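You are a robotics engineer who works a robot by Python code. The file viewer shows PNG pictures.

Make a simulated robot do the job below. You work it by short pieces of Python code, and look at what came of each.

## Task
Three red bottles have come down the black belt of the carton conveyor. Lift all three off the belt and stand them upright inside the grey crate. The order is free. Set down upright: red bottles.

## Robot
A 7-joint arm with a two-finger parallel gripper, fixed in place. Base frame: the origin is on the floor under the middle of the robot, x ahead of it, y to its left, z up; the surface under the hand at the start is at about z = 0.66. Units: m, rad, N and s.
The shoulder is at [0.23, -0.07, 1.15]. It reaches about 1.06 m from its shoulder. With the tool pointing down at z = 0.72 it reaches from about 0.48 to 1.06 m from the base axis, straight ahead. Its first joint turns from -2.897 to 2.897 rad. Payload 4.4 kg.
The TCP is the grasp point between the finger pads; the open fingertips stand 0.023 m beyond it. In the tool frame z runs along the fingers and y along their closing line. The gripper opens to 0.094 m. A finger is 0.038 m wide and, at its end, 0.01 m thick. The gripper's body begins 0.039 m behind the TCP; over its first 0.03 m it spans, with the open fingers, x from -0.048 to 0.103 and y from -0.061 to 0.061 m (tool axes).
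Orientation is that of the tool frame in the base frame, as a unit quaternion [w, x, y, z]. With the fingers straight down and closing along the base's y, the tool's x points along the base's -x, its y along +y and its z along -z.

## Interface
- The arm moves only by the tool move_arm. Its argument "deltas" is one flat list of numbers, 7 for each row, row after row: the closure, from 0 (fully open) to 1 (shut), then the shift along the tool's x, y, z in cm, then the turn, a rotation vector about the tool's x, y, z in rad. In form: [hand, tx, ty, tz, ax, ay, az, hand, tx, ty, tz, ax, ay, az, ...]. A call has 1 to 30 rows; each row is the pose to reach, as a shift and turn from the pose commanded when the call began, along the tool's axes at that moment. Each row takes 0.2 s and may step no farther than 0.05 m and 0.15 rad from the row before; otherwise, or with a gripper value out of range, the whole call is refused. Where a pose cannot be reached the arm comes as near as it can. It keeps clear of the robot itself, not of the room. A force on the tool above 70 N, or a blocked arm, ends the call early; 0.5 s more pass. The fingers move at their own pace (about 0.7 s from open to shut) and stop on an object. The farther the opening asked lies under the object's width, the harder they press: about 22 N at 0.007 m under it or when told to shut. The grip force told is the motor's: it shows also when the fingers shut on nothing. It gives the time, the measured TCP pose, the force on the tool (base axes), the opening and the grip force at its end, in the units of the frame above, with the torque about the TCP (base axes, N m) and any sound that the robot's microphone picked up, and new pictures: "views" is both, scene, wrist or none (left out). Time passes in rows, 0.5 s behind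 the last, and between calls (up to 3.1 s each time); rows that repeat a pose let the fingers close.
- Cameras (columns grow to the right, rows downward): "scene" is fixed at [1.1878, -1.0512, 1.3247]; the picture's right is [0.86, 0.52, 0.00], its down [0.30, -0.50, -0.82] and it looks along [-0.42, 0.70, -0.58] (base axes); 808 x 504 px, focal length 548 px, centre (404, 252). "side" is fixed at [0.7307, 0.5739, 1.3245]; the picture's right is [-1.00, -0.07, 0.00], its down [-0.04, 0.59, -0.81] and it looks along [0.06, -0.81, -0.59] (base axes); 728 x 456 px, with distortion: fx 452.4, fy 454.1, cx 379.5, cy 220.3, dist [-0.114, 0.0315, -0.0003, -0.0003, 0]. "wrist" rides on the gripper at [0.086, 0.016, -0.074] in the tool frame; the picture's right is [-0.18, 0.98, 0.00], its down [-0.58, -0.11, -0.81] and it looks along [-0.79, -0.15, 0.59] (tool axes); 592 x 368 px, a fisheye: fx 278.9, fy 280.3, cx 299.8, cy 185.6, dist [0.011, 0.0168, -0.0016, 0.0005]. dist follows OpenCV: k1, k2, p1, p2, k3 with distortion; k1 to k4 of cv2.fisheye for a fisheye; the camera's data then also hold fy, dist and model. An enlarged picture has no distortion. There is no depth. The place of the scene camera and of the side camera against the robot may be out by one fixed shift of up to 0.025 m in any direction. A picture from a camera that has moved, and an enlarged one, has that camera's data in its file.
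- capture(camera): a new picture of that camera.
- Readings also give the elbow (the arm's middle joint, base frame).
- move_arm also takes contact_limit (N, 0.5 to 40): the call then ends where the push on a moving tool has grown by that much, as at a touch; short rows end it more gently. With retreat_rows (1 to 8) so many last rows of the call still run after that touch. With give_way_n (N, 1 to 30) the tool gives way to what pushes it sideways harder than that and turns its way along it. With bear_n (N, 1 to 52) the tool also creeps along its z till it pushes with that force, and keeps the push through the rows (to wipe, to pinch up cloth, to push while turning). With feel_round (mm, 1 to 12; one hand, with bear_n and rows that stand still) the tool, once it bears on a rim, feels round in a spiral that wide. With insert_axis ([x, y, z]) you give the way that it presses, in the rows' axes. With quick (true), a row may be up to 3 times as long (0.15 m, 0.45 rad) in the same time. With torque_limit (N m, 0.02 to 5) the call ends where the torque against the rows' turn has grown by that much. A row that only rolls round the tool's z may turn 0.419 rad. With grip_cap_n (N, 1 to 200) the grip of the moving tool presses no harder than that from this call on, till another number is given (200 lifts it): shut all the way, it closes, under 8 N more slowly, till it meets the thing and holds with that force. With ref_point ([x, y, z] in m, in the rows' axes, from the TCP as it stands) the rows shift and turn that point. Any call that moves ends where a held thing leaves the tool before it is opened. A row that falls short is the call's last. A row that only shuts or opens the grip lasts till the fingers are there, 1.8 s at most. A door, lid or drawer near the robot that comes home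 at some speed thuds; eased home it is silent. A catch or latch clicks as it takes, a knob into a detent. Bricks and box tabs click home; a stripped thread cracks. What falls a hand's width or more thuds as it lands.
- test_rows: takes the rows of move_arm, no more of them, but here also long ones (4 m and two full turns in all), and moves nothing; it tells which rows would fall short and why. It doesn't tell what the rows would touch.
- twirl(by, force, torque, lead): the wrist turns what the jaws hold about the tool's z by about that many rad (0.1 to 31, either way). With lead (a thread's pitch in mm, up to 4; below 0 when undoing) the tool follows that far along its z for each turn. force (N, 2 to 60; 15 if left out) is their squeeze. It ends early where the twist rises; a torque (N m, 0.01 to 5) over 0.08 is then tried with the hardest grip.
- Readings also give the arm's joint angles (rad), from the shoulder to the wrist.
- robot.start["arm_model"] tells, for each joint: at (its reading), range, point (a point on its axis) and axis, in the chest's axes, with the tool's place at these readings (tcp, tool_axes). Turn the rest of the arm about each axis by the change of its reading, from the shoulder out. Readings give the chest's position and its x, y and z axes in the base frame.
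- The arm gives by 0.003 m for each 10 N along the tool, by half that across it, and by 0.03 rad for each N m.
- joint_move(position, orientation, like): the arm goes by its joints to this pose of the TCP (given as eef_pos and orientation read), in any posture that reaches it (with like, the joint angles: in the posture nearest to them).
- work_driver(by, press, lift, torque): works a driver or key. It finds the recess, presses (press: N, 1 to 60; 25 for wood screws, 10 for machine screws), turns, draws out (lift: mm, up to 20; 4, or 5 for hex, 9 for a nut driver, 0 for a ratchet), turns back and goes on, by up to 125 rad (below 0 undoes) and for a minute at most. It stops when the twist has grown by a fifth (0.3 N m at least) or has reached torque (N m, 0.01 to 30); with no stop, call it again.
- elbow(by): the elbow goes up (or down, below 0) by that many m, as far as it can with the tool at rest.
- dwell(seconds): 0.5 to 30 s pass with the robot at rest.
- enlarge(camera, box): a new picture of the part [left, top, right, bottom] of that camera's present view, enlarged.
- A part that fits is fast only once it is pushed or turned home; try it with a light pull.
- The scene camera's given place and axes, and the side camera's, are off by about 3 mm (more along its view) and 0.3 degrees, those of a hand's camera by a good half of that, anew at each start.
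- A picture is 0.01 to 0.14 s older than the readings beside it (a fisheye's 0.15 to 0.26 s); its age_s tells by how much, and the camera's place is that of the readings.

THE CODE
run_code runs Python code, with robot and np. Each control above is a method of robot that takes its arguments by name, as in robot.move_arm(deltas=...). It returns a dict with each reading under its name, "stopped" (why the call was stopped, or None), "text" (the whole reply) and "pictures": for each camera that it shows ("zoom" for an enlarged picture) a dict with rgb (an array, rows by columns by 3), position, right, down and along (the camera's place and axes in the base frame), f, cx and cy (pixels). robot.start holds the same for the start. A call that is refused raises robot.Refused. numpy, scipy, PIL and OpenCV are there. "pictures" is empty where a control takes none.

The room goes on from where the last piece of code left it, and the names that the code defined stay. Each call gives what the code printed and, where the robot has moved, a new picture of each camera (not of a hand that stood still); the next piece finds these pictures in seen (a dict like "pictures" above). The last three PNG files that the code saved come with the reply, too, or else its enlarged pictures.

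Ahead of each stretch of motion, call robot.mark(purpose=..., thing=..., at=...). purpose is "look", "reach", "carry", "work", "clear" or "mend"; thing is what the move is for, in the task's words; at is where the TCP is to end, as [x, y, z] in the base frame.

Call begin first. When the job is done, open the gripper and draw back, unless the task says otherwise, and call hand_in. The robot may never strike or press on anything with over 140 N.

Request:
begin()

```text
The code runs in /workdir/runs/start0.
t: 0.0
eef_pos: [0.7404, -0.1789, 0.9132]
orientation: [0.0, 0.0, 1.0, -0.001]
contact_force: [1.2, -0.1, 0.2]
ft_torque: [0.01, 0.0, 0.02]
width: 0.0937
grasp_force: 0.0
joint angles: [0.211, 0.737, 0.002, 2.065, -0.003, 0.339, -0.206]
elbow: [0.5664, -0.141, 1.4669]
chest position: [0.2323, -0.0005, 1.1494]
chest axes: [[1.0, 0.0, -0.0014], [0.0, 1.0, 0.0005], [0.0014, -0.0005, 1.0]]
at 0 s; pictures: scene, wrist, side
```

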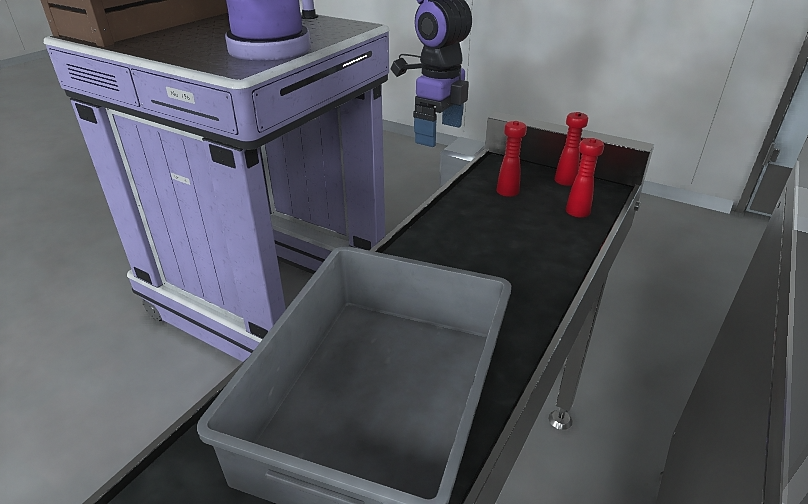

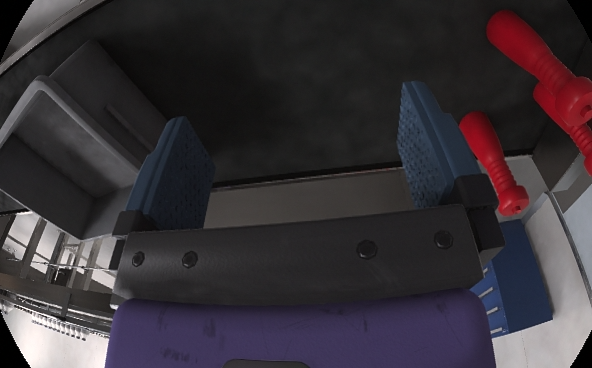

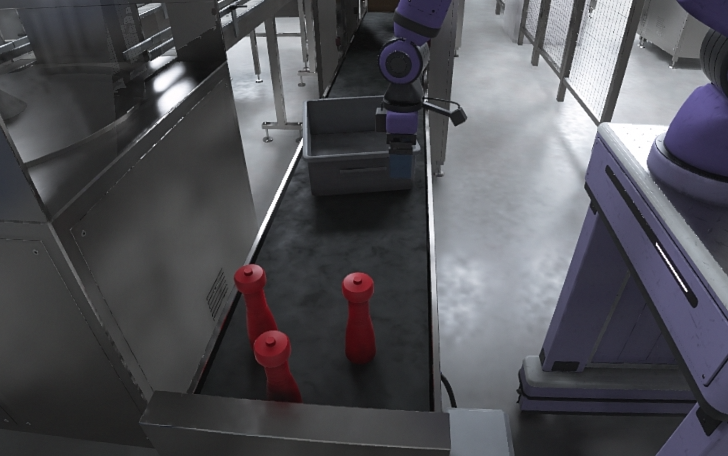

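```python
s=robot.start
print(s.keys())
for k,p in s['pictures'].items():
    print(k,{a:b for a,b in p.items() if a!='rgb'})
print(s['arm_model'])
z1=robot.enlarge(camera='scene',box=[470,95,660,230])
z2=robot.enlarge(camera='side',box=[200,245,420,420])
for z in (z1,z2):
    p=z['pictures']['zoom'];print(p['rgb'].shape,{a:b for a,b in p.items() if a!='rgb'})
```

```text
dict_keys(['stopped', 'text', 't', 'eef_pos', 'orientation', 'contact_force', 'ft_torque', 'width', 'grasp_force', 'joint angles', 'elbow', 'chest position', 'chest axes', 'pictures', 'arm_model'])
scene {'position': array([ 1.1878, -1.0512,  1.3247]), 'right': array([0.857 , 0.5153, 0.    ]), 'down': array([ 0.298 , -0.4956, -0.8158]), 'along': array([-0.4204,  0.6992, -0.5783]), 'f': 548.5, 'cx': 404.0, 'cy': 252.0, 'age_s': 0.05}
wrist {'position': array([ 0.6554, -0.1628,  0.9866]), 'right': array([ 0.185 ,  0.9827, -0.0015]), 'down': array([ 0.5814, -0.1082,  0.8063]), 'along': array([ 0.7923, -0.1501, -0.5914]), 'f': 278.9, 'cx': 299.8, 'cy': 185.6, 'fy': 280.3, 'dist': array([ 0.011 ,  0.0168, -0.0016,  0.0005]), 'model': 'fisheye', 'age_s': 0.17}
side {'position': array([0.7307, 0.5739, 1.3245]), 'right': array([-0.9976, -0.0699,  0.    ]), 'down': array([-0.0412,  0.5883, -0.8076]), 'along': array([ 0.0564, -0.8056, -0.5898]), 'f': 452.4, 'cx': 379.5, 'cy': 220.3, 'fy': 454.1, 'dist': array([-0.114 ,  0.0315, -0.0003, -0.0003,  0.    ]), 'model': 'radial', 'age_s': 0.06}
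{'at': [0.21136, 0.7367, 0.00157, 2.0656, -0.00419, 0.3379, -0.20612], 'range': [[-2.86234, 2.86234], [-1.46608, 2.05949], [-2.56563, 2.56563], [0.03491, 2.56563], [-2.86234, 2.86234], [-2.00713, 2.00713], [-3.00197, 3.00197]], 'point': [[-0.0014, -0.0695, -0.1593], [-0.0017, -0.0695, 0.0007], [0.0901, -0.0891, 0.1044], [0.3346, -0.1415, 0.3185], [0.4164, -0.1589, 0.2078], [0.5084, -0.1782, -0.0573], [0.5086, -0.1783, -0.1273]], 'axis': [[0.0014, -0.0005, -1.0], [0.2098, 0.9777, -0.0001], [0.6558, -0.1406, 0.7417], [0.2086, 0.978, 0.0009], [0.3271, -0.0689, -0.9425], [0.2047, 0.9788, -0.0005], [0.0028, -0.0011, -1.0]], 'slides': [False, False, False, False, False, False, False], 'tcp': [0.5089, -0.1784, -0.2343], 'tool_axes': [[-1.0, 0.0, -0.0028], [0.0001, 1.0, -0.0011], [0.0028, -0.0011, -1.0]]}
(504, 808, 3) {'position': array([ 1.1878, -1.0512,  1.3247]), 'right': array([0.857 , 0.5153, 0.    ]), 'down': array([ 0.298 , -0.4956, -0.8158]), 'along': array([-0.4204,  0.6992, -0.5783]), 'f': 2047.7, 'cx': -197.1, 'cy': 586.1, 'age_s': 0.05}
(453, 728, 3) {'position': array([0.7307, 0.5739, 1.3245]), 'right': array([-0.9976, -0.0699,  0.    ]), 'down': array([-0.0412,  0.5883, -0.8076]), 'along': array([ 0.0564, -0.8056, -0.5898]), 'f': 1124.5, 'cx': 544.5, 'cy': -61.3, 'age_s': 0.06}
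at 0 s; pictures: 002_zoom.png, 003_zoom.png
```

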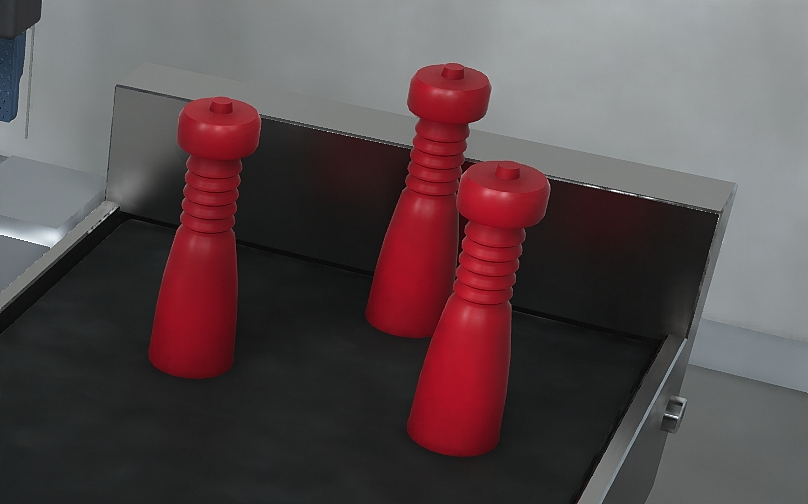

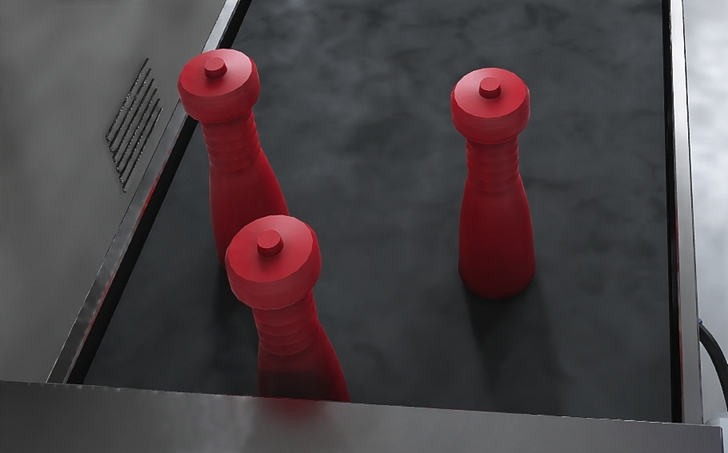

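```python
import cv2
from PIL import Image
from scipy.spatial.transform import Rotation as R
def ray(p,u,v):
    f=p['f'];fy=p.get('fy',f)
    K=np.array([[f,0,p['cx']],[0,fy,p['cy']],[0,0,1.]])
    pt=np.array([[[u,v]]],float)
    m=p.get('model')
    if m=='fisheye': x,y=cv2.fisheye.undistortPoints(pt,K,np.array(p['dist'],float))[0,0]
    elif m=='radial': x,y=cv2.undistortPoints(pt,K,np.array(p['dist'],float))[0,0]
    else: x,y=(u-p['cx'])/f,(v-p['cy'])/fy
    d=np.array(p['right'])*x+np.array(p['down'])*y+np.array(p['along'])
    return np.array(p['position'],float),d/np.linalg.norm(d)
def proj(p,X):
    X=np.atleast_2d(X)-np.array(p['position'])
    c=np.stack([X@p['right'],X@p['down'],X@p['along']],1)
    f=p['f'];fy=p.get('fy',f)
    K=np.array([[f,0,p['cx']],[0,fy,p['cy']],[0,0,1.]])
    m=p.get('model')
    if m=='fisheye':
        r=np.hypot(c[:,0],c[:,1]);th=np.arctan2(r,c[:,2]);k=p['dist']
        td=th*(1+k[0]*th**2+k[1]*th**4+k[2]*th**6+k[3]*th**8)
        return np.stack([f*td*c[:,0]/r+p['cx'],fy*td*c[:,1]/r+p['cy']],1)
    d=np.array(p['dist'],float) if m=='radial' else np.zeros(5)
    return cv2.projectPoints(c,np.zeros(3),np.zeros(3),K,d)[0][:,0]
def tri(*rs):
    A=np.zeros((3,3));b=np.zeros(3)
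    for o,d in rs:
        M=np.eye(3)-np.outer(d,d);A+=M;b+=M@o
    X=np.linalg.solve(A,b)
    return X,[float(np.linalg.norm(np.cross(X-o,d))) for o,d in rs]
def atz(r,z):
    o,d=r;return o+d*(z-o[2])/d[2]
np.set_printoptions(precision=4,suppress=True)
P1=z1['pictures']['zoom'];P2=z2['pictures']['zoom']
for n,a,b in (('A',(221,101),(490,84)),('B',(453,67),(269,239)),('C',(508,165),(215,65))):
    print(n,tri(ray(P1,*a),ray(P2,*b)))
z3=robot.enlarge(camera='scene',box=[380,40,500,155])
z4=robot.enlarge(camera='side',box=[350,85,480,195])
z5=robot.enlarge(camera='wrist',box=[440,0,592,230])
for z in (z3,z4,z5):
    p=z['pictures']['zoom'];print(p['rgb'].shape,{a:b for a,b in p.items() if a!='rgb'})
```

```text
A (array([0.7991, 0.0801, 0.8522]), [0.0008171239099130274, 0.0008171239099128424])
B (array([0.902 , 0.2042, 0.8525]), [0.0014675609423601297, 0.0014675609423604697])
C (array([0.9715, 0.0746, 0.8519]), [0.0016975541075769846, 0.0016975541075771232])
(504, 808, 3) {'position': array([ 1.1878, -1.0512,  1.3247]), 'right': array([0.857 , 0.5153, 0.    ]), 'down': array([ 0.298 , -0.4956, -0.8158]), 'along': array([-0.4204,  0.6992, -0.5783]), 'f': 2403.9, 'cx': 246.2, 'cy': 929.1, 'age_s': 0.05}
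(453, 728, 3) {'position': array([0.7307, 0.5739, 1.3245]), 'right': array([-0.9976, -0.0699,  0.    ]), 'down': array([-0.0412,  0.5883, -0.8076]), 'along': array([ 0.0564, -0.8056, -0.5898]), 'f': 1835.6, 'cx': 217.2, 'cy': 555.5, 'age_s': 0.06}
(592, 592, 3) {'position': array([ 0.6554, -0.1628,  0.9866]), 'right': array([ 0.185 ,  0.9827, -0.0015]), 'down': array([ 0.5814, -0.1082,  0.8063]), 'along': array([ 0.7923, -0.1501, -0.5914]), 'f': 247.4, 'cx': 61.3, 'cy': 530.4, 'age_s': 0.17}
at 0 s; pictures: 004_zoom.png, 005_zoom.png, 006_zoom.png
```

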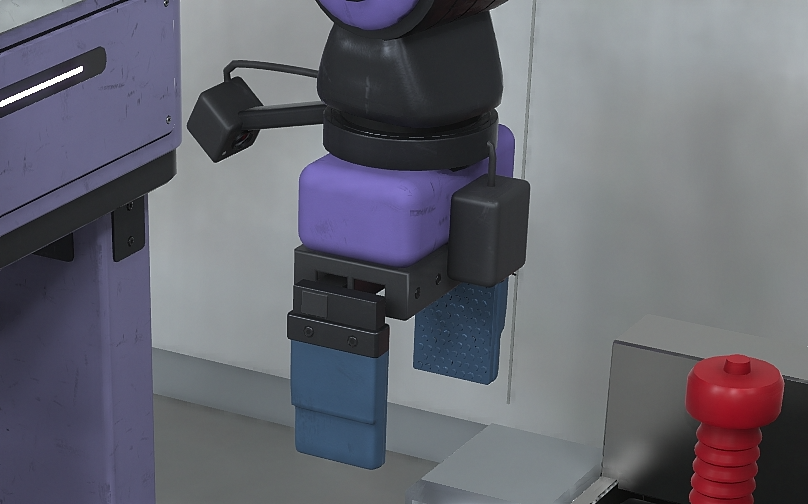

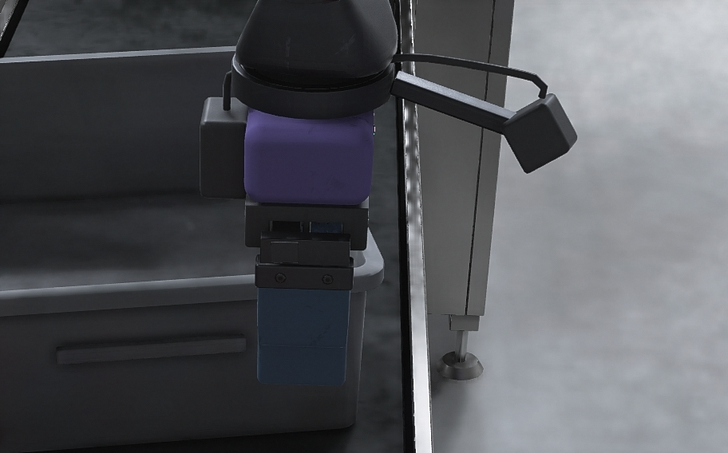

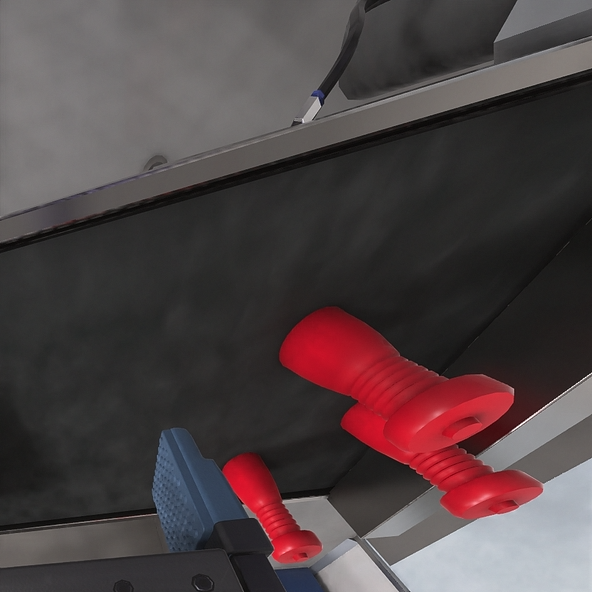

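```python
P3=z3['pictures']['zoom'];P4=z4['pictures']['zoom'];P5=z5['pictures']['zoom']
tcp=np.array(s['eef_pos'])
for sy in (-1,1):
  for yy in (0.047,0.057):
    for sx in (-1,1):
        X=tcp+[sx*.019,sy*yy,-.023]
        print(sy,yy,sx,proj(P3,X),proj(P4,X),proj(P5,X))
tops={'A':[0.7991, 0.0801, 0.8522],'B':[0.902 , 0.2042, 0.8525],'C':[0.9715, 0.0746, 0.8519]}
for n in tops: print(n,proj(P5,np.array(tops[n])),proj(s['pictures']['wrist'],np.array(tops[n])))
z6=robot.enlarge(camera='scene',box=[405,100,475,152])
z7=robot.enlarge(camera='side',box=[370,140,435,185])
P6=z6['pictures']['zoom'];P7=z7['pictures']['zoom']
for nm,P in (('a',P6),('b',P7)):
    im=P['rgb'].copy()
    im=np.clip((im/255.)**0.6*255,0,255).astype(np.uint8)
    for sy in (-1,1):
      for yy in (0.047,0.057):
        for sx in (-1,1):
            u,v=proj(P,tcp+[sx*.019,sy*yy,-.023])[0]
            cv2.circle(im,(int(round(u)),int(round(v))),2,(255,255,0),-1)
            print(nm,sy,yy,sx,round(u,1),round(v,1))
    Image.fromarray(im).save(nm+'.png')
    print(P['f'])
```

```text
-1 0.047 -1 [[306.2093 474.9272]] [[350.154  311.9651]] [[-42.1261 462.647 ]]
-1 0.047 1 [[384.7916 494.7267]] [[272.6999 309.358 ]] [[ -9.529  513.0611]]
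-1 0.057 -1 [[294.4463 483.5158]] [[350.3875 302.2328]] [[-61.0491 465.7181]]
-1 0.057 1 [[373.3897 503.5906]] [[273.6184 299.6717]] [[-24.9888 515.0142]]
1 0.047 -1 [[409.4056 399.579 ]] [[347.7361 412.7479]] [[162.279  429.4723]]
1 0.047 1 [[484.7145 417.0464]] [[263.1906 409.6405]] [[152.6257 492.5754]]
1 0.057 -1 [[419.6563 392.0945]] [[347.4525 424.5701]] [[187.3147 425.4091]]
1 0.057 1 [[494.6296 409.3383]] [[262.0753 421.4011]] [[171.8968 490.1408]]
A [[479.9729 449.8123]] [[594.7806 128.536 ]]
B [[519.2275 525.3743]] [[609.8187 182.1805]]
C [[306.5994 571.9747]] [[519.3619 222.9993]]
a -1 0.047 -1 187.8 468.8
a -1 0.047 1 361.6 512.6
a -1 0.057 -1 161.8 487.8
a -1 0.057 1 336.4 532.2
a 1 0.047 -1 416.0 302.1
a 1 0.047 1 582.6 340.8
a 1 0.057 -1 438.7 285.6
a 1 0.057 1 604.5 323.7
5316.3
b -1 0.047 -1 460.8 204.4
b -1 0.047 1 269.4 197.9
b -1 0.057 -1 461.4 180.3
b -1 0.057 1 271.6 174.0
b 1 0.047 -1 454.8 453.5
b 1 0.047 1 245.9 445.8
b 1 0.057 -1 454.1 482.7
b 1 0.057 1 243.1 474.9
4536.8
at 0 s; pictures: a.png, b.png
```

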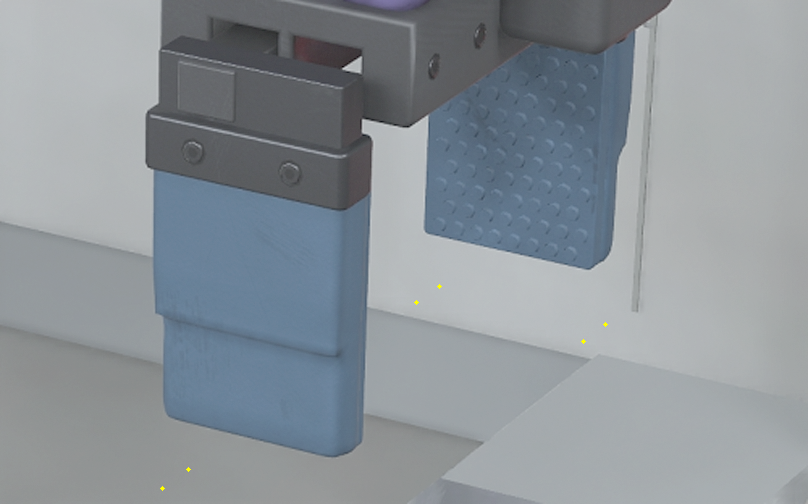

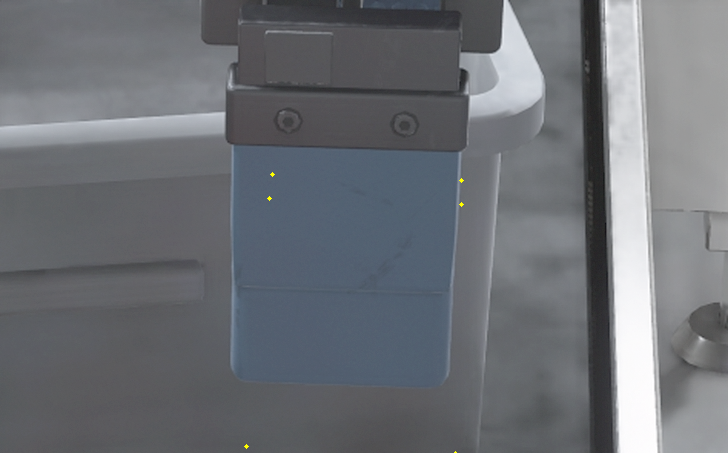

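```python
from scipy.optimize import least_squares
obs=[(P6,(-1,.057,-1),(163,418)),(P6,(-1,.057,1),(339,460)),(P6,(-1,.047,1),(364,443)),(P6,(1,.047,-1),(424,234)),(P6,(1,.047,1),(592,271)),(P6,(1,.057,1),(612,255)),
(P7,(1,.057,-1),(447,389)),(P7,(1,.057,1),(231,381))]
def res(sh):
    return np.concatenate([proj(P,tcp+[sx*.019,sy*yy,-.023]+sh)[0]-uv for P,(sy,yy,sx),uv in obs])
r=least_squares(res,np.zeros(3));sh=r.x;print(sh,r.fun)
for n in tops: 
    X=np.array(tops[n])-sh
    print(n,X,proj(P5,X),proj(s['pictures']['wrist'],X))
z8=robot.enlarge(camera='scene',box=[170,230,540,504])
z9=robot.enlarge(camera='side',box=[280,80,450,215])
z10=robot.enlarge(camera='wrist',box=[450,100,550,225])
P8,P9,P10=[z['pictures']['zoom'] for z in (z8,z9,z10)]
print(proj(P10,np.array(tops['C'])-sh))
```

```text
[ 0.0026 -0.0043  0.0168] [ 0.2085 -1.0902  1.2566  0.7799  1.795  -1.5931 -3.3908 -0.3115 -2.6065
  0.7896 -0.44   -0.0254 -3.0332  0.3989  0.3385  0.7519]
A [0.7965 0.0844 0.8354] [[467.1279 430.001 ]] [[588.7909 113.7468]]
B [0.8994 0.2085 0.8357] [[508.6773 508.6217]] [[606.5087 170.5945]]
C [0.9689 0.0789 0.8351] [[303.7844 558.2575]] [[518.2529 210.8226]]
[[340.4001 501.242 ]]
at 0 s; pictures: 009_zoom.png, 010_zoom.png, 011_zoom.png
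```

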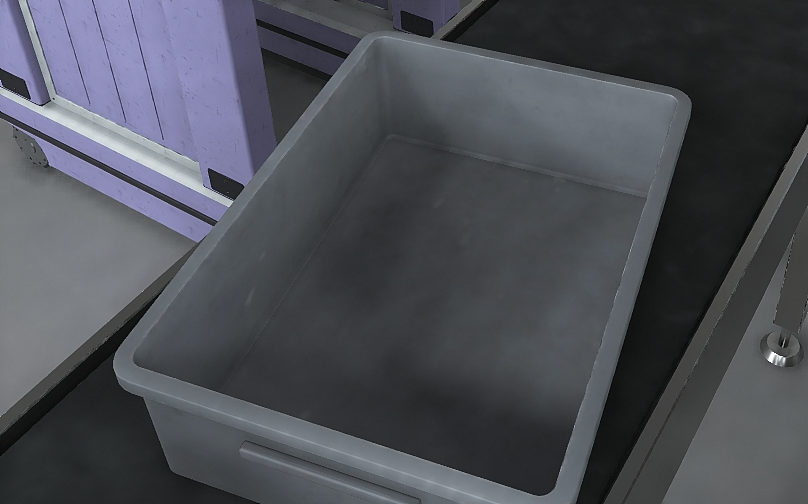

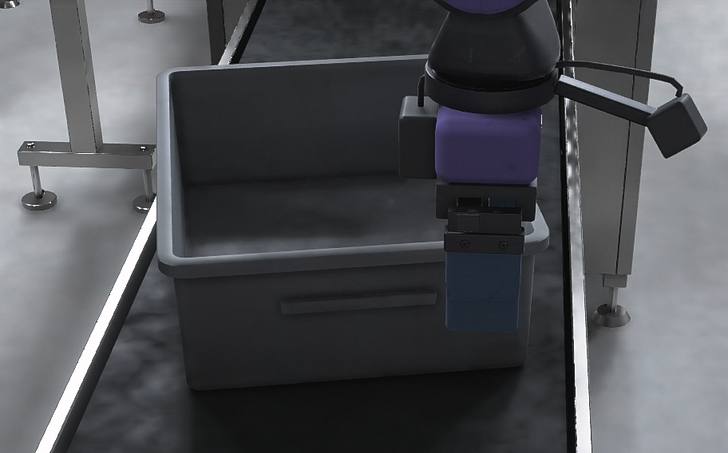

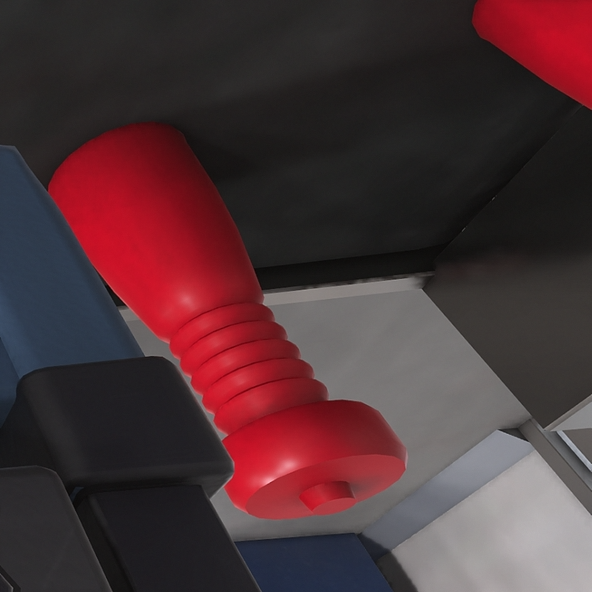

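```python
def cor(p):
    q=dict(p);q['position']=np.array(p['position'])-sh;return q
Q1,Q2,Q8,Q9=cor(P1),cor(P2),cor(P8),cor(P9)
T={}
for n,a,b,P,c in (('A',(221,101),(490,84),P5,(465,428)),('B',(453,67),(269,239),P5,(505,507)),('C',(508,165),(215,65),P10,(334,506))):
    X,e=tri(ray(Q1,*a),ray(Q2,*b),ray(P,*c));T[n]=X;print(n,X,e)
# crate inner rim corners
print('far +x +y',tri(ray(Q8,679,97),ray(Q9,173,259)))
print('+x -y',tri(ray(Q8,552,499),ray(Q9,168,72)))
for z in (0.79,0.80,0.81):
    print(z,[atz(ray(Q8,*uv),z) for uv in ((679,97),(552,499),(130,364),(377,36))])
print('bottom outer',[atz(ray(Q9,*uv),0.66) for uv in ((188,391),(527,365))],atz(ray(Q8,171,473),.66))
print('inner floor',[atz(ray(Q8,*uv),0.665) for uv in ((388,137),(645,197),(220,385))],atz(ray(Q9,185,185),.665))
# bottle profile through silhouettes
zz=robot.enlarge(camera='scene',box=[465,112,560,202]);PA=cor(zz['pictures']['zoom'])
im=PA['rgb'].astype(int);m=(im[...,0]>1.5*im[...,1]+10)
for z in np.arange(0.64,0.85,0.005):
    X=np.array([T['A'][0],T['A'][1],z]);u,v=proj(PA,X)[0]
    if 0<=v<503:
        w=np.where(m[int(round(v))])[0];w=w[abs(w-u)<100]
        if len(w):
            sc=((X-PA['position'])@PA['along'])/PA['f']
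            print(round(z,3),round(v),round((w.max()-w.min())*sc*0.98,4),round(((w.max()+w.min())/2-u)*sc,4))
```

```text
A [0.7964 0.084  0.8347] [0.0012570089205254083, 0.0006708005565298436, 0.0009641440496238752]
B [0.8995 0.2078 0.8348] [0.002002034351671165, 0.0012686983095061494, 0.0012106477826024052]
C [0.9695 0.0777 0.8354] [0.0013735936230466674, 0.0022885416661797002, 0.0011718880436312053]
far +x +y (array([ 0.9754, -0.3973,  0.7786]), [0.0006209113182406978, 0.0006209113182406177])
+x -y (array([ 1.0535, -0.7654,  0.7774]), [0.00010150432932982465, 0.0001015043293300538])
0.79 [array([ 0.9805, -0.4112,  0.79  ]), array([ 1.0566, -0.7721,  0.79  ]), array([ 0.7942, -0.8284,  0.79  ]), array([ 0.7155, -0.4687,  0.79  ])]
0.8 [array([ 0.9845, -0.4235,  0.8   ]), array([ 1.059 , -0.7774,  0.8   ]), array([ 0.8018, -0.8326,  0.8   ]), array([ 0.7246, -0.4799,  0.8   ])]
0.81 [array([ 0.9884, -0.4358,  0.81  ]), array([ 1.0615, -0.7827,  0.81  ]), array([ 0.8093, -0.8369,  0.81  ]), array([ 0.7337, -0.491 ,  0.81  ])]
bottom outer [array([ 0.9747, -0.4005,  0.66  ]), array([ 0.7081, -0.4578,  0.66  ])] [ 0.7893 -0.8223  0.66  ]
inner floor [array([ 0.7131, -0.4615,  0.665 ]), array([ 0.9609, -0.409 ,  0.665 ]), array([ 0.7715, -0.7543,  0.665 ])] [ 1.0463 -0.7588  0.665 ]
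0.645 473 0.0026 0.0086
0.65 463 0.0388 0.0056
0.655 452 0.0501 0.0035
0.66 442 0.0538 0.0023
0.665 432 0.0542 0.0016
0.67 422 0.0536 0.0017
0.675 412 0.0531 0.0018
0.68 401 0.0525 0.0019
0.685 391 0.0524 0.0017
0.69 380 0.0519 0.0018
0.695 370 0.0509 0.0017
0.7 360 0.0504 0.0014
0.705 349 0.0495 0.0017
0.71 338 0.0485 0.0015
0.715 328 0.0472 0.0016
0.72 317 0.0462 0.0015
0.725 306 0.0449 0.0015
0.73 295 0.0423 0.0018
0.735 285 0.0406 0.0017
0.74 274 0.0397 0.0015
0.745 263 0.038 0.0014
0.75 252 0.0358 0.001
0.755 241 0.0329 0.0023
0.76 230 0.0328 0.0009
0.765 218 0.0332 0.0022
0.77 207 0.0315 0.0016
0.775 196 0.0334 0.0021
0.78 185 0.0313 0.0017
0.785 173 0.0325 0.0017
0.79 162 0.0316 0.0024
0.795 151 0.0331 0.0018
0.8 139 0.0338 0.0041
0.805 127 0.0445 0.0033
0.81 116 0.0484 0.0023
0.815 104 0.0482 0.0017
0.82 92 0.0481 0.0019
0.825 81 0.0472 0.0013
0.83 69 0.0424 0.0007
0.835 57 0.0298 -0.0018
at 0 s; pictures: 012_zoom.png
```

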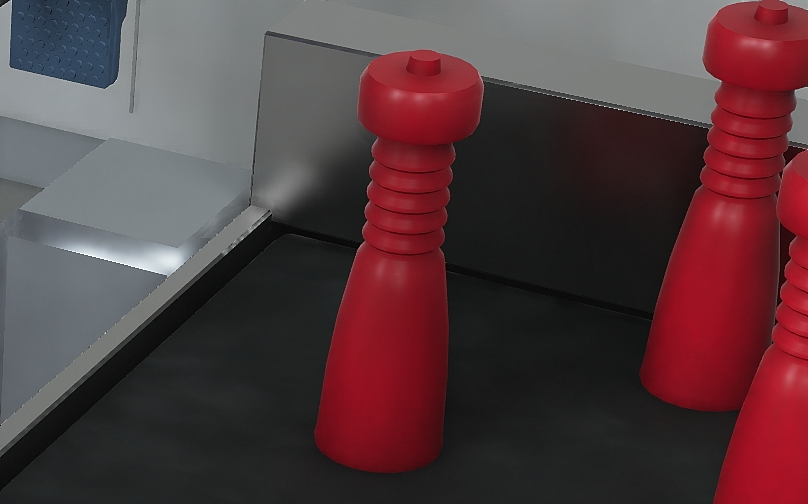

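```python
Rt=np.diag([-1.,1,-1])
state={'p':np.array(s['eef_pos']),'q':np.array(s['orientation']),'g':0.0}
def Rq(q): return R.from_quat([q[1],q[2],q[3],q[0]])
def curve(pts,rad):
    pts=[np.array(p,float) for p in pts];out=[pts[0]]
    if np.isscalar(rad): rad=[(rad,rad)]*(len(pts)-2)
    for i in range(1,len(pts)-1):
        a,b,c=pts[i-1:i+2];la,lc=np.linalg.norm(a-b),np.linalg.norm(c-b)
        ra=min(rad[i-1][0],la*(1 if i==1 else .5));rc=min(rad[i-1][1],lc*(1 if i==len(pts)-2 else .5))
        p0=b+(a-b)/la*ra;p2=b+(c-b)/lc*rc
        for t in np.linspace(0,1,30): out.append((1-t)**2*p0+2*t*(1-t)*b+t*t*p2)
    out.append(pts[-1]);return np.array(out)
def sample(C,vmax=0.046,acc=0.014,dec=0.009):
    d=np.r_[0,np.cumsum(np.linalg.norm(np.diff(C,axis=0),axis=1))];L=d[-1]
    ss=np.linspace(0,L,4001);sm=(ss[1:]+ss[:-1])/2
    v=np.minimum(vmax,np.minimum(np.sqrt(2*acc*sm),np.sqrt(2*dec*(L-sm))))
    t=np.r_[0,np.cumsum(np.diff(ss)/v)];n=int(np.ceil(t[-1]))
    sk=np.interp(np.arange(1,n+1)/n*t[-1],t,ss)
    return np.stack([np.interp(sk,d,C[:,k]) for k in range(3)],1)
def rows(W,g,p0=None):
    p0=state['p'] if p0 is None else p0
    g=np.broadcast_to(g,(len(W),));o=[]
    for w,gi in zip(W,g): o+=[float(gi),*map(float,Rt.T@(w-p0)*100),0.,0.,0.]
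    return o
def go(W,g,**k):
    r=robot.move_arm(deltas=rows(W,g),**k)
    state['p']=np.array(r['eef_pos']) if r['stopped'] else np.array(W[-1])
    print(r['text']);return r
zg=0.816
G={n:np.array([T[n][0]+0.0005,T[n][1]+0.0005,zg]) for n in T}
c=np.array([0.88,-0.61]);u=np.array([.978,.209]);v=np.array([.209,-.978])
S={'A':c-0.04*u+0.04*v,'C':c+0.055*u-0.085*v,'B':c-0.055*u-0.085*v}
print(G,S)
W=[]
for n in 'ACB':
    W=[G[n],G[n]+[0,0,.16],np.r_[S[n],.976],np.r_[S[n],.815]]
    print(n,robot.test_rows(deltas=rows(W,0))['text'])
```

```text
{'A': array([0.7969, 0.0845, 0.816 ]), 'B': array([0.9   , 0.2083, 0.816 ]), 'C': array([0.97  , 0.0782, 0.816 ])} {'A': array([ 0.8492, -0.6575]), 'C': array([ 0.916 , -0.5154]), 'B': array([ 0.8084, -0.5384])}
A every row is in reach
C every row is in reach
B every row is in reach
at 0 s; pictures: scene, wrist, side
```

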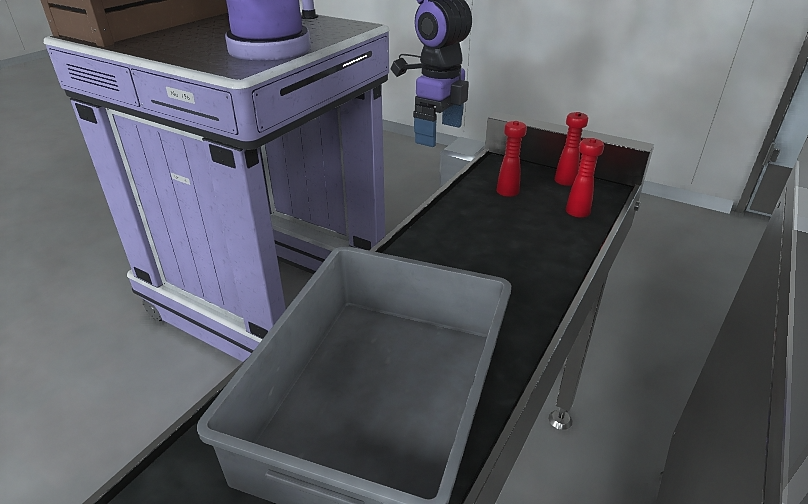

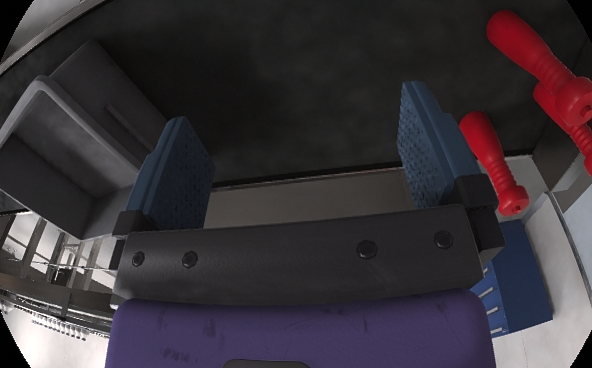

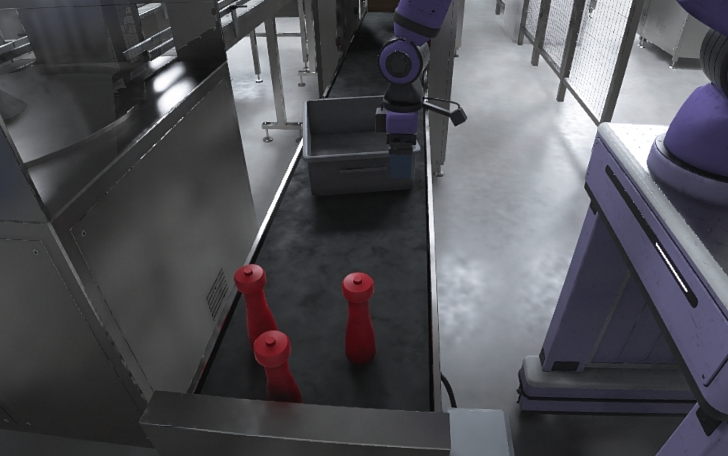

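```python
robot.mark(purpose='reach',thing='red bottle',at=G['A'].tolist())
W=sample(curve([state['p'],np.r_[G['A'][:2],0.91],G['A']],[(0.07,0.045)]));print(W)
r=go(W,0,views='both')
za=robot.enlarge(camera='side',box=[290,220,430,375])
zb=robot.enlarge(camera='scene',box=[460,90,570,205])
```

```text
[[ 0.7419 -0.1721  0.9131]
 [ 0.7461 -0.1525  0.9129]
 [ 0.753  -0.1202  0.9125]
 [ 0.7621 -0.0777  0.912 ]
 [ 0.7714 -0.0343  0.9114]
 [ 0.7807  0.0091  0.9109]
 [ 0.7898  0.0518  0.9061]
 [ 0.796   0.0806  0.8839]
 [ 0.7969  0.0845  0.8548]
 [ 0.7969  0.0845  0.8335]
 [ 0.7969  0.0845  0.8206]
 [ 0.7969  0.0845  0.816 ]]
t: 3.4
eef_pos: [0.797, 0.0838, 0.8158]
orientation: [0.0, 0.0, 1.0, -0.001]
contact_force: [0.7, 0.7, 0.5]
ft_torque: [0.0, 0.0, -0.02]
width: 0.0937
grasp_force: 0.0
joint angles: [-0.295, 0.988, -0.038, 1.822, 0.098, 0.332, 0.183]
elbow: [0.6294, 0.0482, 1.3709]
joints allow a turn about the tool's z of: [3.665, -4.189]
chest position: [0.2318, 0.0002, 1.1499]
chest axes: [[1.0, 0.0, -0.0015], [0.0, 1.0, -0.0001], [0.0015, 0.0001, 1.0]]
at 3 s; pictures: scene, wrist, side, 018_zoom.png, 019_zoom.png
```

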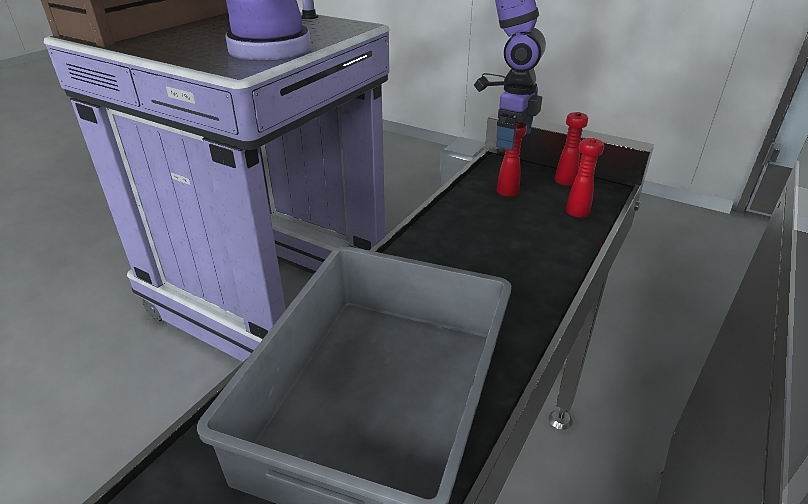

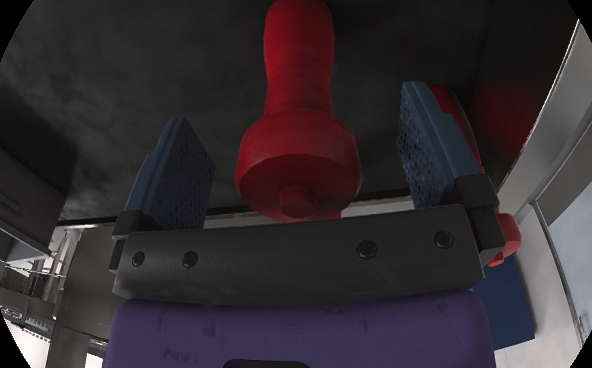

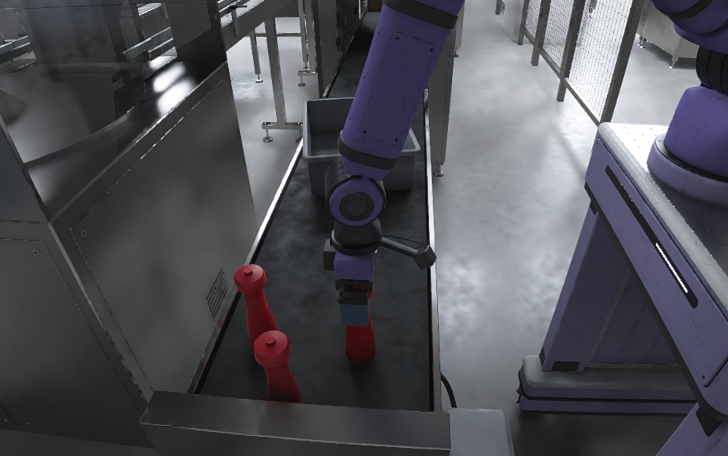

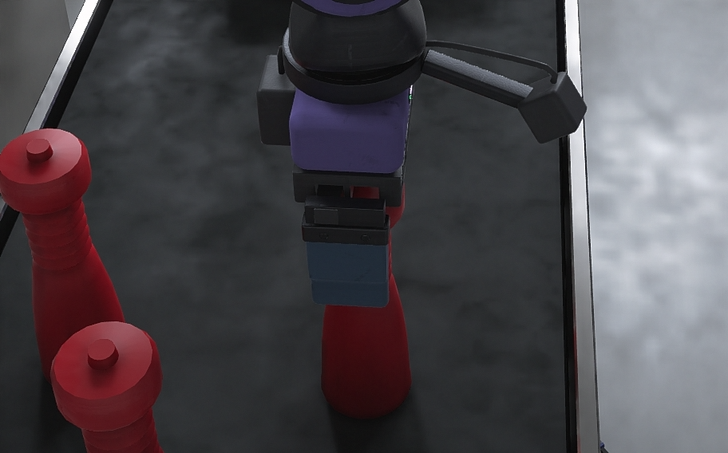

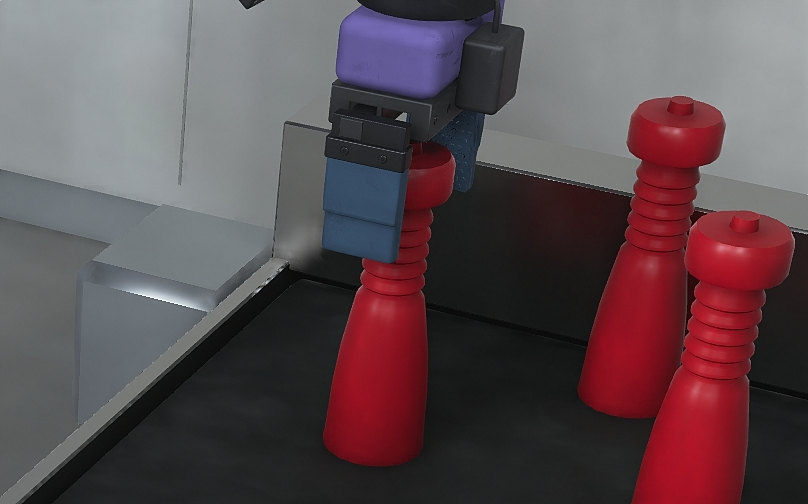

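```python
zw=robot.enlarge(camera='wrist',box=[140,60,460,260]);PW=zw['pictures']['zoom']
im=np.clip((PW['rgb']/255.)**0.55*255,0,255).astype(np.uint8).copy()
p=np.array(r['eef_pos'])
def circ(im,P,cx,cy,z,rad,col):
    a=np.linspace(0,2*np.pi,40)
    for uu,vv in proj(P,np.stack([cx+rad*np.cos(a),cy+rad*np.sin(a),z+0*a],1)): cv2.circle(im,(int(round(uu)),int(round(vv))),1,col,-1)
circ(im,PW,p[0],p[1],0.835,0.006,(0,255,0));circ(im,PW,p[0],p[1],0.822,0.024,(255,255,0));circ(im,PW,p[0],p[1],0.808,0.024,(0,255,255))
for sy in (-1,1):
    for sx in (-1,1):
        uu,vv=proj(PW,p+[sx*.019,sy*.047,-.023])[0];cv2.circle(im,(int(uu),int(vv)),2,(255,255,0),-1)
Image.fromarray(im).resize((im.shape[1]*2,im.shape[0]*2)).save('w.png')
```

```text
at 3 s; pictures: w.png
```

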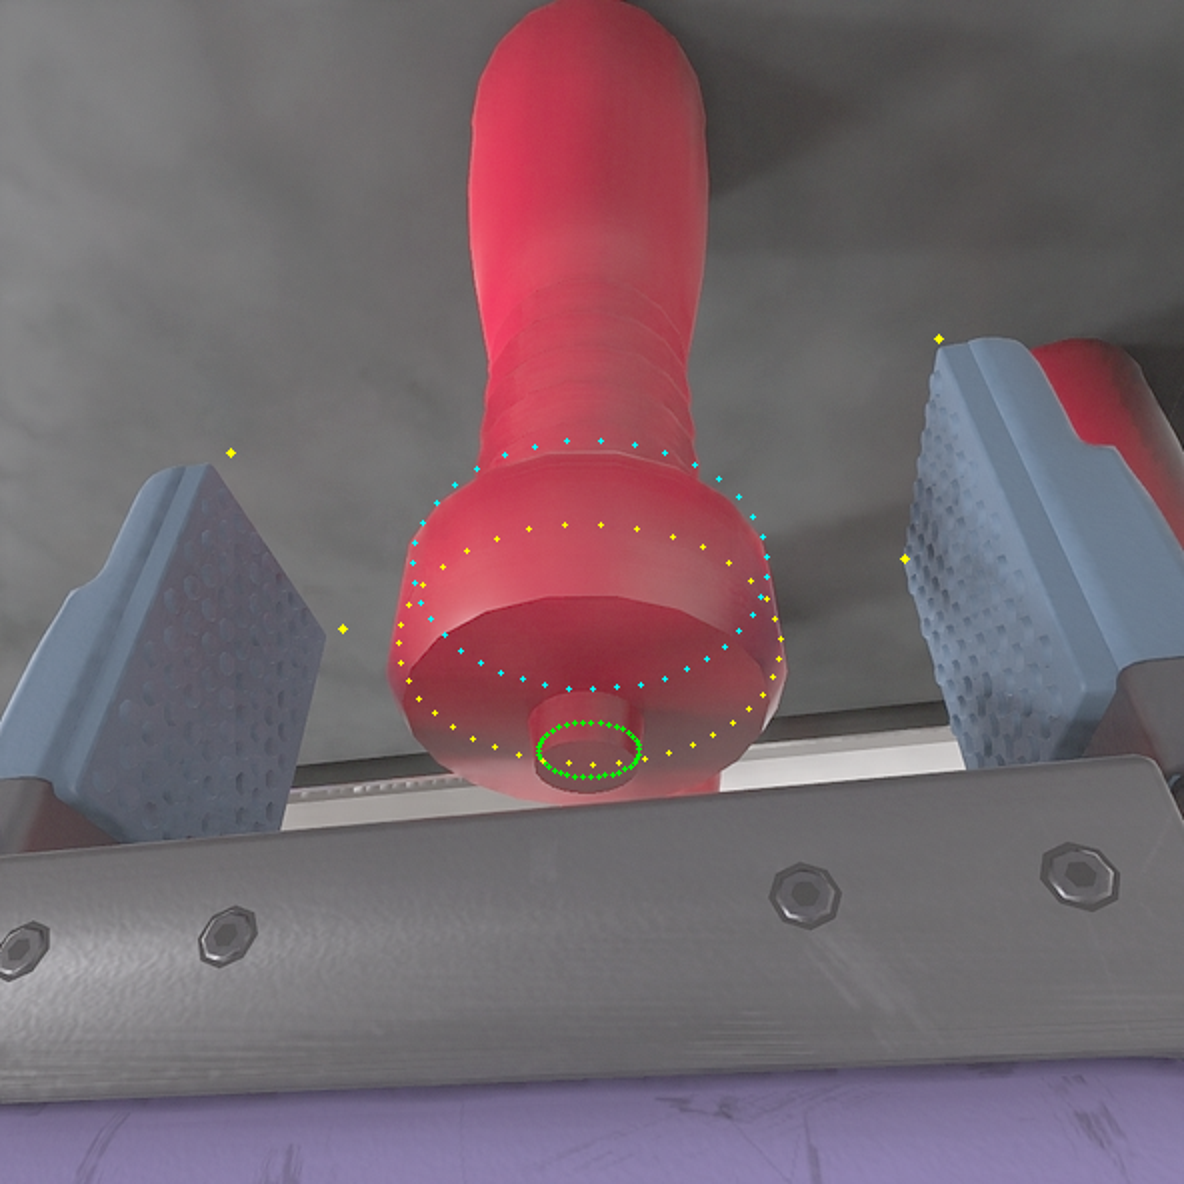

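```python
r=go([state['p']],1.0,views='wrist')
```

```text
t: 4.5
eef_pos: [0.7965, 0.0842, 0.8164]
orientation: [0.0, 0.0, 1.0, -0.001]
contact_force: [-0.9, 0.8, 0.3]
mean force: [0.17, 0.22, -0.04]
ft_torque: [0.02, 0.0, -0.02]
width: 0.0473
grasp_force: 21.5
joint angles: [-0.295, 0.988, -0.037, 1.824, 0.098, 0.333, 0.182]
elbow: [0.6241, 0.0488, 1.3754]
joints allow a turn about the tool's z of: [3.665, -4.189]
chest position: [0.2319, 0.0002, 1.1499]
chest axes: [[1.0, 0.0, -0.0015], [0.0, 1.0, -0.0001], [0.0015, 0.0001, 1.0]]
at 4 s; pictures: scene, wrist, side
```

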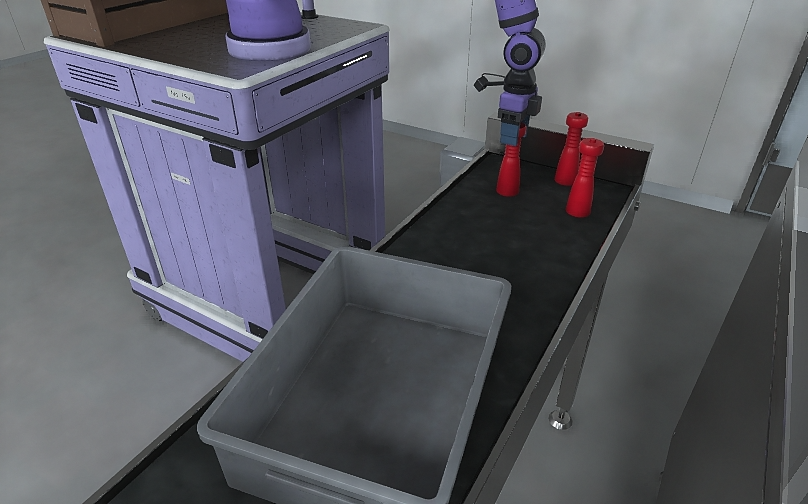

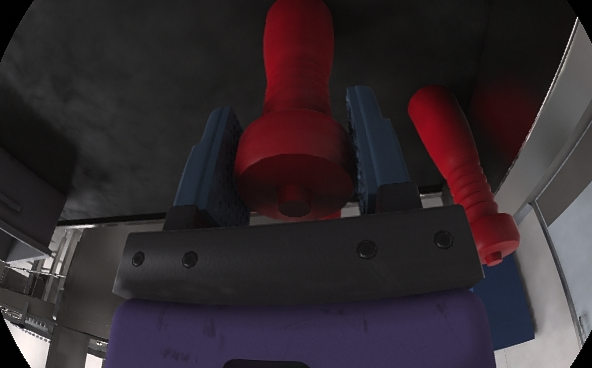

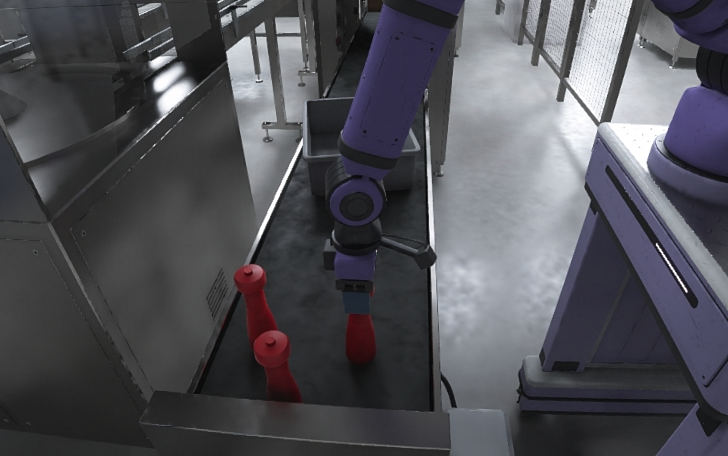

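```python
def carry_path(n,zend,zc=0.977):
    a=state['p'];b=np.r_[S[n],zend]
    return sample(curve([a,np.r_[a[:2],zc],np.r_[b[:2],zc],b],[(0.13,0.25),(0.10 if n=='A' else 0.06,0.09 if n=='A' else 0.06)]),vmax=0.047,acc=0.012,dec=0.010)
W=carry_path('A',0.836);print(len(W));print(W)
assert len(W)<=30
robot.mark(purpose='carry',thing='red bottle',at=[*map(float,S['A']),0.821])
r=go(W,1.0,views='both')
zb=robot.enlarge(camera='scene',box=[230,190,480,440])
```

```text
25
[[ 0.7969  0.0845  0.8224]
 [ 0.7969  0.0845  0.8401]
 [ 0.797   0.0825  0.8689]
 [ 0.7981  0.0675  0.906 ]
 [ 0.8004  0.0347  0.9372]
 [ 0.8033 -0.0064  0.9565]
 [ 0.8064 -0.0505  0.9679]
 [ 0.8096 -0.0956  0.974 ]
 [ 0.8128 -0.141   0.9766]
 [ 0.816  -0.1866  0.977 ]
 [ 0.8192 -0.2321  0.977 ]
 [ 0.8224 -0.2776  0.977 ]
 [ 0.8256 -0.3232  0.977 ]
 [ 0.8289 -0.3687  0.977 ]
 [ 0.8321 -0.4142  0.977 ]
 [ 0.8353 -0.4598  0.977 ]
 [ 0.8385 -0.5053  0.977 ]
 [ 0.8417 -0.5508  0.977 ]
 [ 0.8449 -0.5961  0.9728]
 [ 0.8477 -0.6356  0.9515]
 [ 0.8491 -0.6548  0.9139]
 [ 0.8492 -0.6575  0.8804]
 [ 0.8492 -0.6575  0.8562]
 [ 0.8492 -0.6575  0.8414]
 [ 0.8492 -0.6575  0.836 ]]
t: 6.2
eef_pos: [0.8067, -0.0525, 0.9698]
orientation: [-0.002, -0.001, 1.0, 0.001]
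contact_force: [0.8, 0.0, 0.6]
ft_torque: [-0.02, -0.03, 0.01]
width: 0.0
grasp_force: 16.3
joint angles: [-0.054, 0.693, -0.035, 1.916, 0.051, 0.536, -0.019]
elbow: [0.5605, -0.055, 1.4807]
joints allow a turn about the tool's z of: [3.84, -4.014]
chest position: [0.2318, -0.0, 1.1499]
chest axes: [[1.0, 0.0009, -0.0015], [-0.0009, 1.0, 0.0004], [0.0015, -0.0004, 1.0]]
heard: thud
stopped in row 8: the held thing left the tool; the commanded pose is now the measured one
at 6 s; pictures: scene, wrist, side, 025_zoom.png
```

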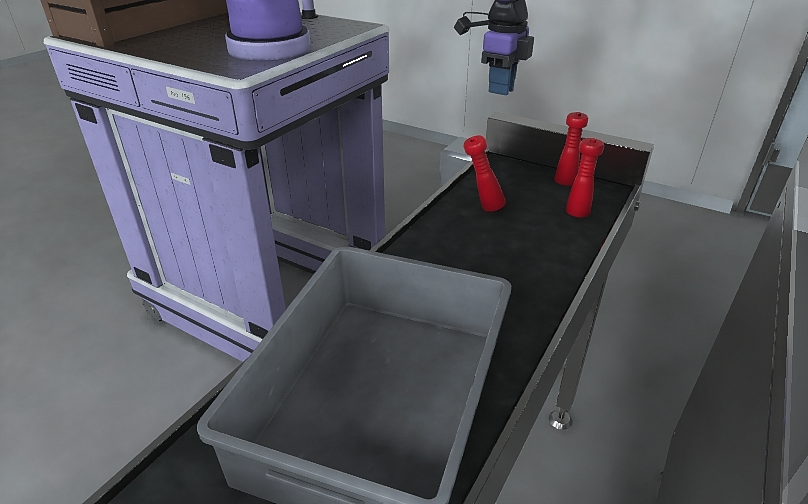

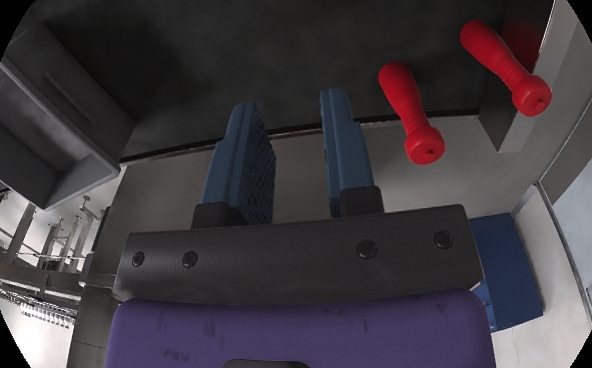

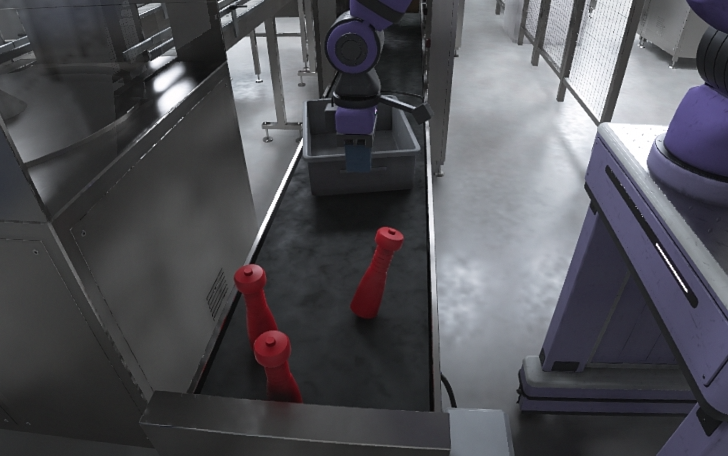

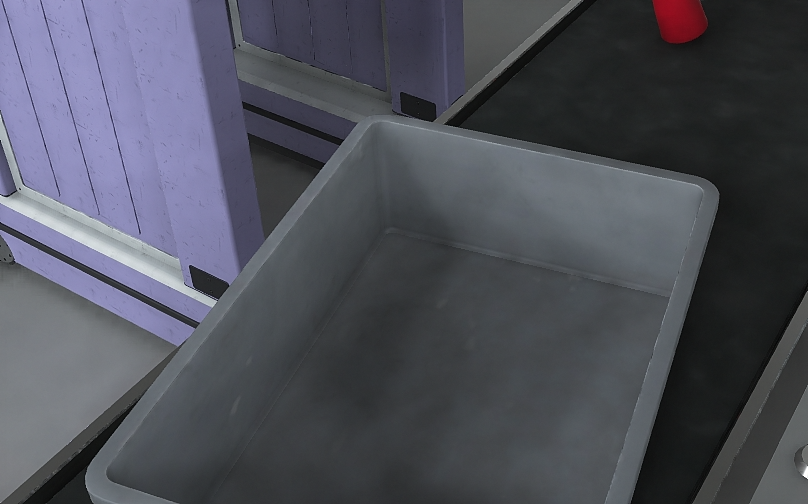

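```python
robot.mark(purpose='mend',thing='red bottle',at=state['p'].tolist())
rfall=r
d=robot.dwell(seconds=1.0);print(d['text'])
za=robot.enlarge(camera='side',box=[280,200,520,400])
zb=robot.enlarge(camera='scene',box=[380,110,620,260])
```

```text
t: 7.2
eef_pos: [0.8062, -0.0529, 0.9698]
orientation: [-0.002, -0.001, 1.0, 0.0]
contact_force: [-0.4, 0.3, 0.4]
mean force: [-0.07, 0.02, 0.16]
ft_torque: [0.01, -0.01, 0.0]
width: 0.0
grasp_force: 16.5
joint angles: [-0.058, 0.691, -0.038, 1.918, 0.049, 0.534, -0.016]
elbow: [0.5597, -0.0505, 1.4796]
chest position: [0.2318, -0.0002, 1.1499]
chest axes: [[1.0, 0.0, -0.0015], [0.0, 1.0, 0.0002], [0.0015, -0.0002, 1.0]]
at 7 s; pictures: scene, wrist, side, 028_zoom.png, 029_zoom.png
```

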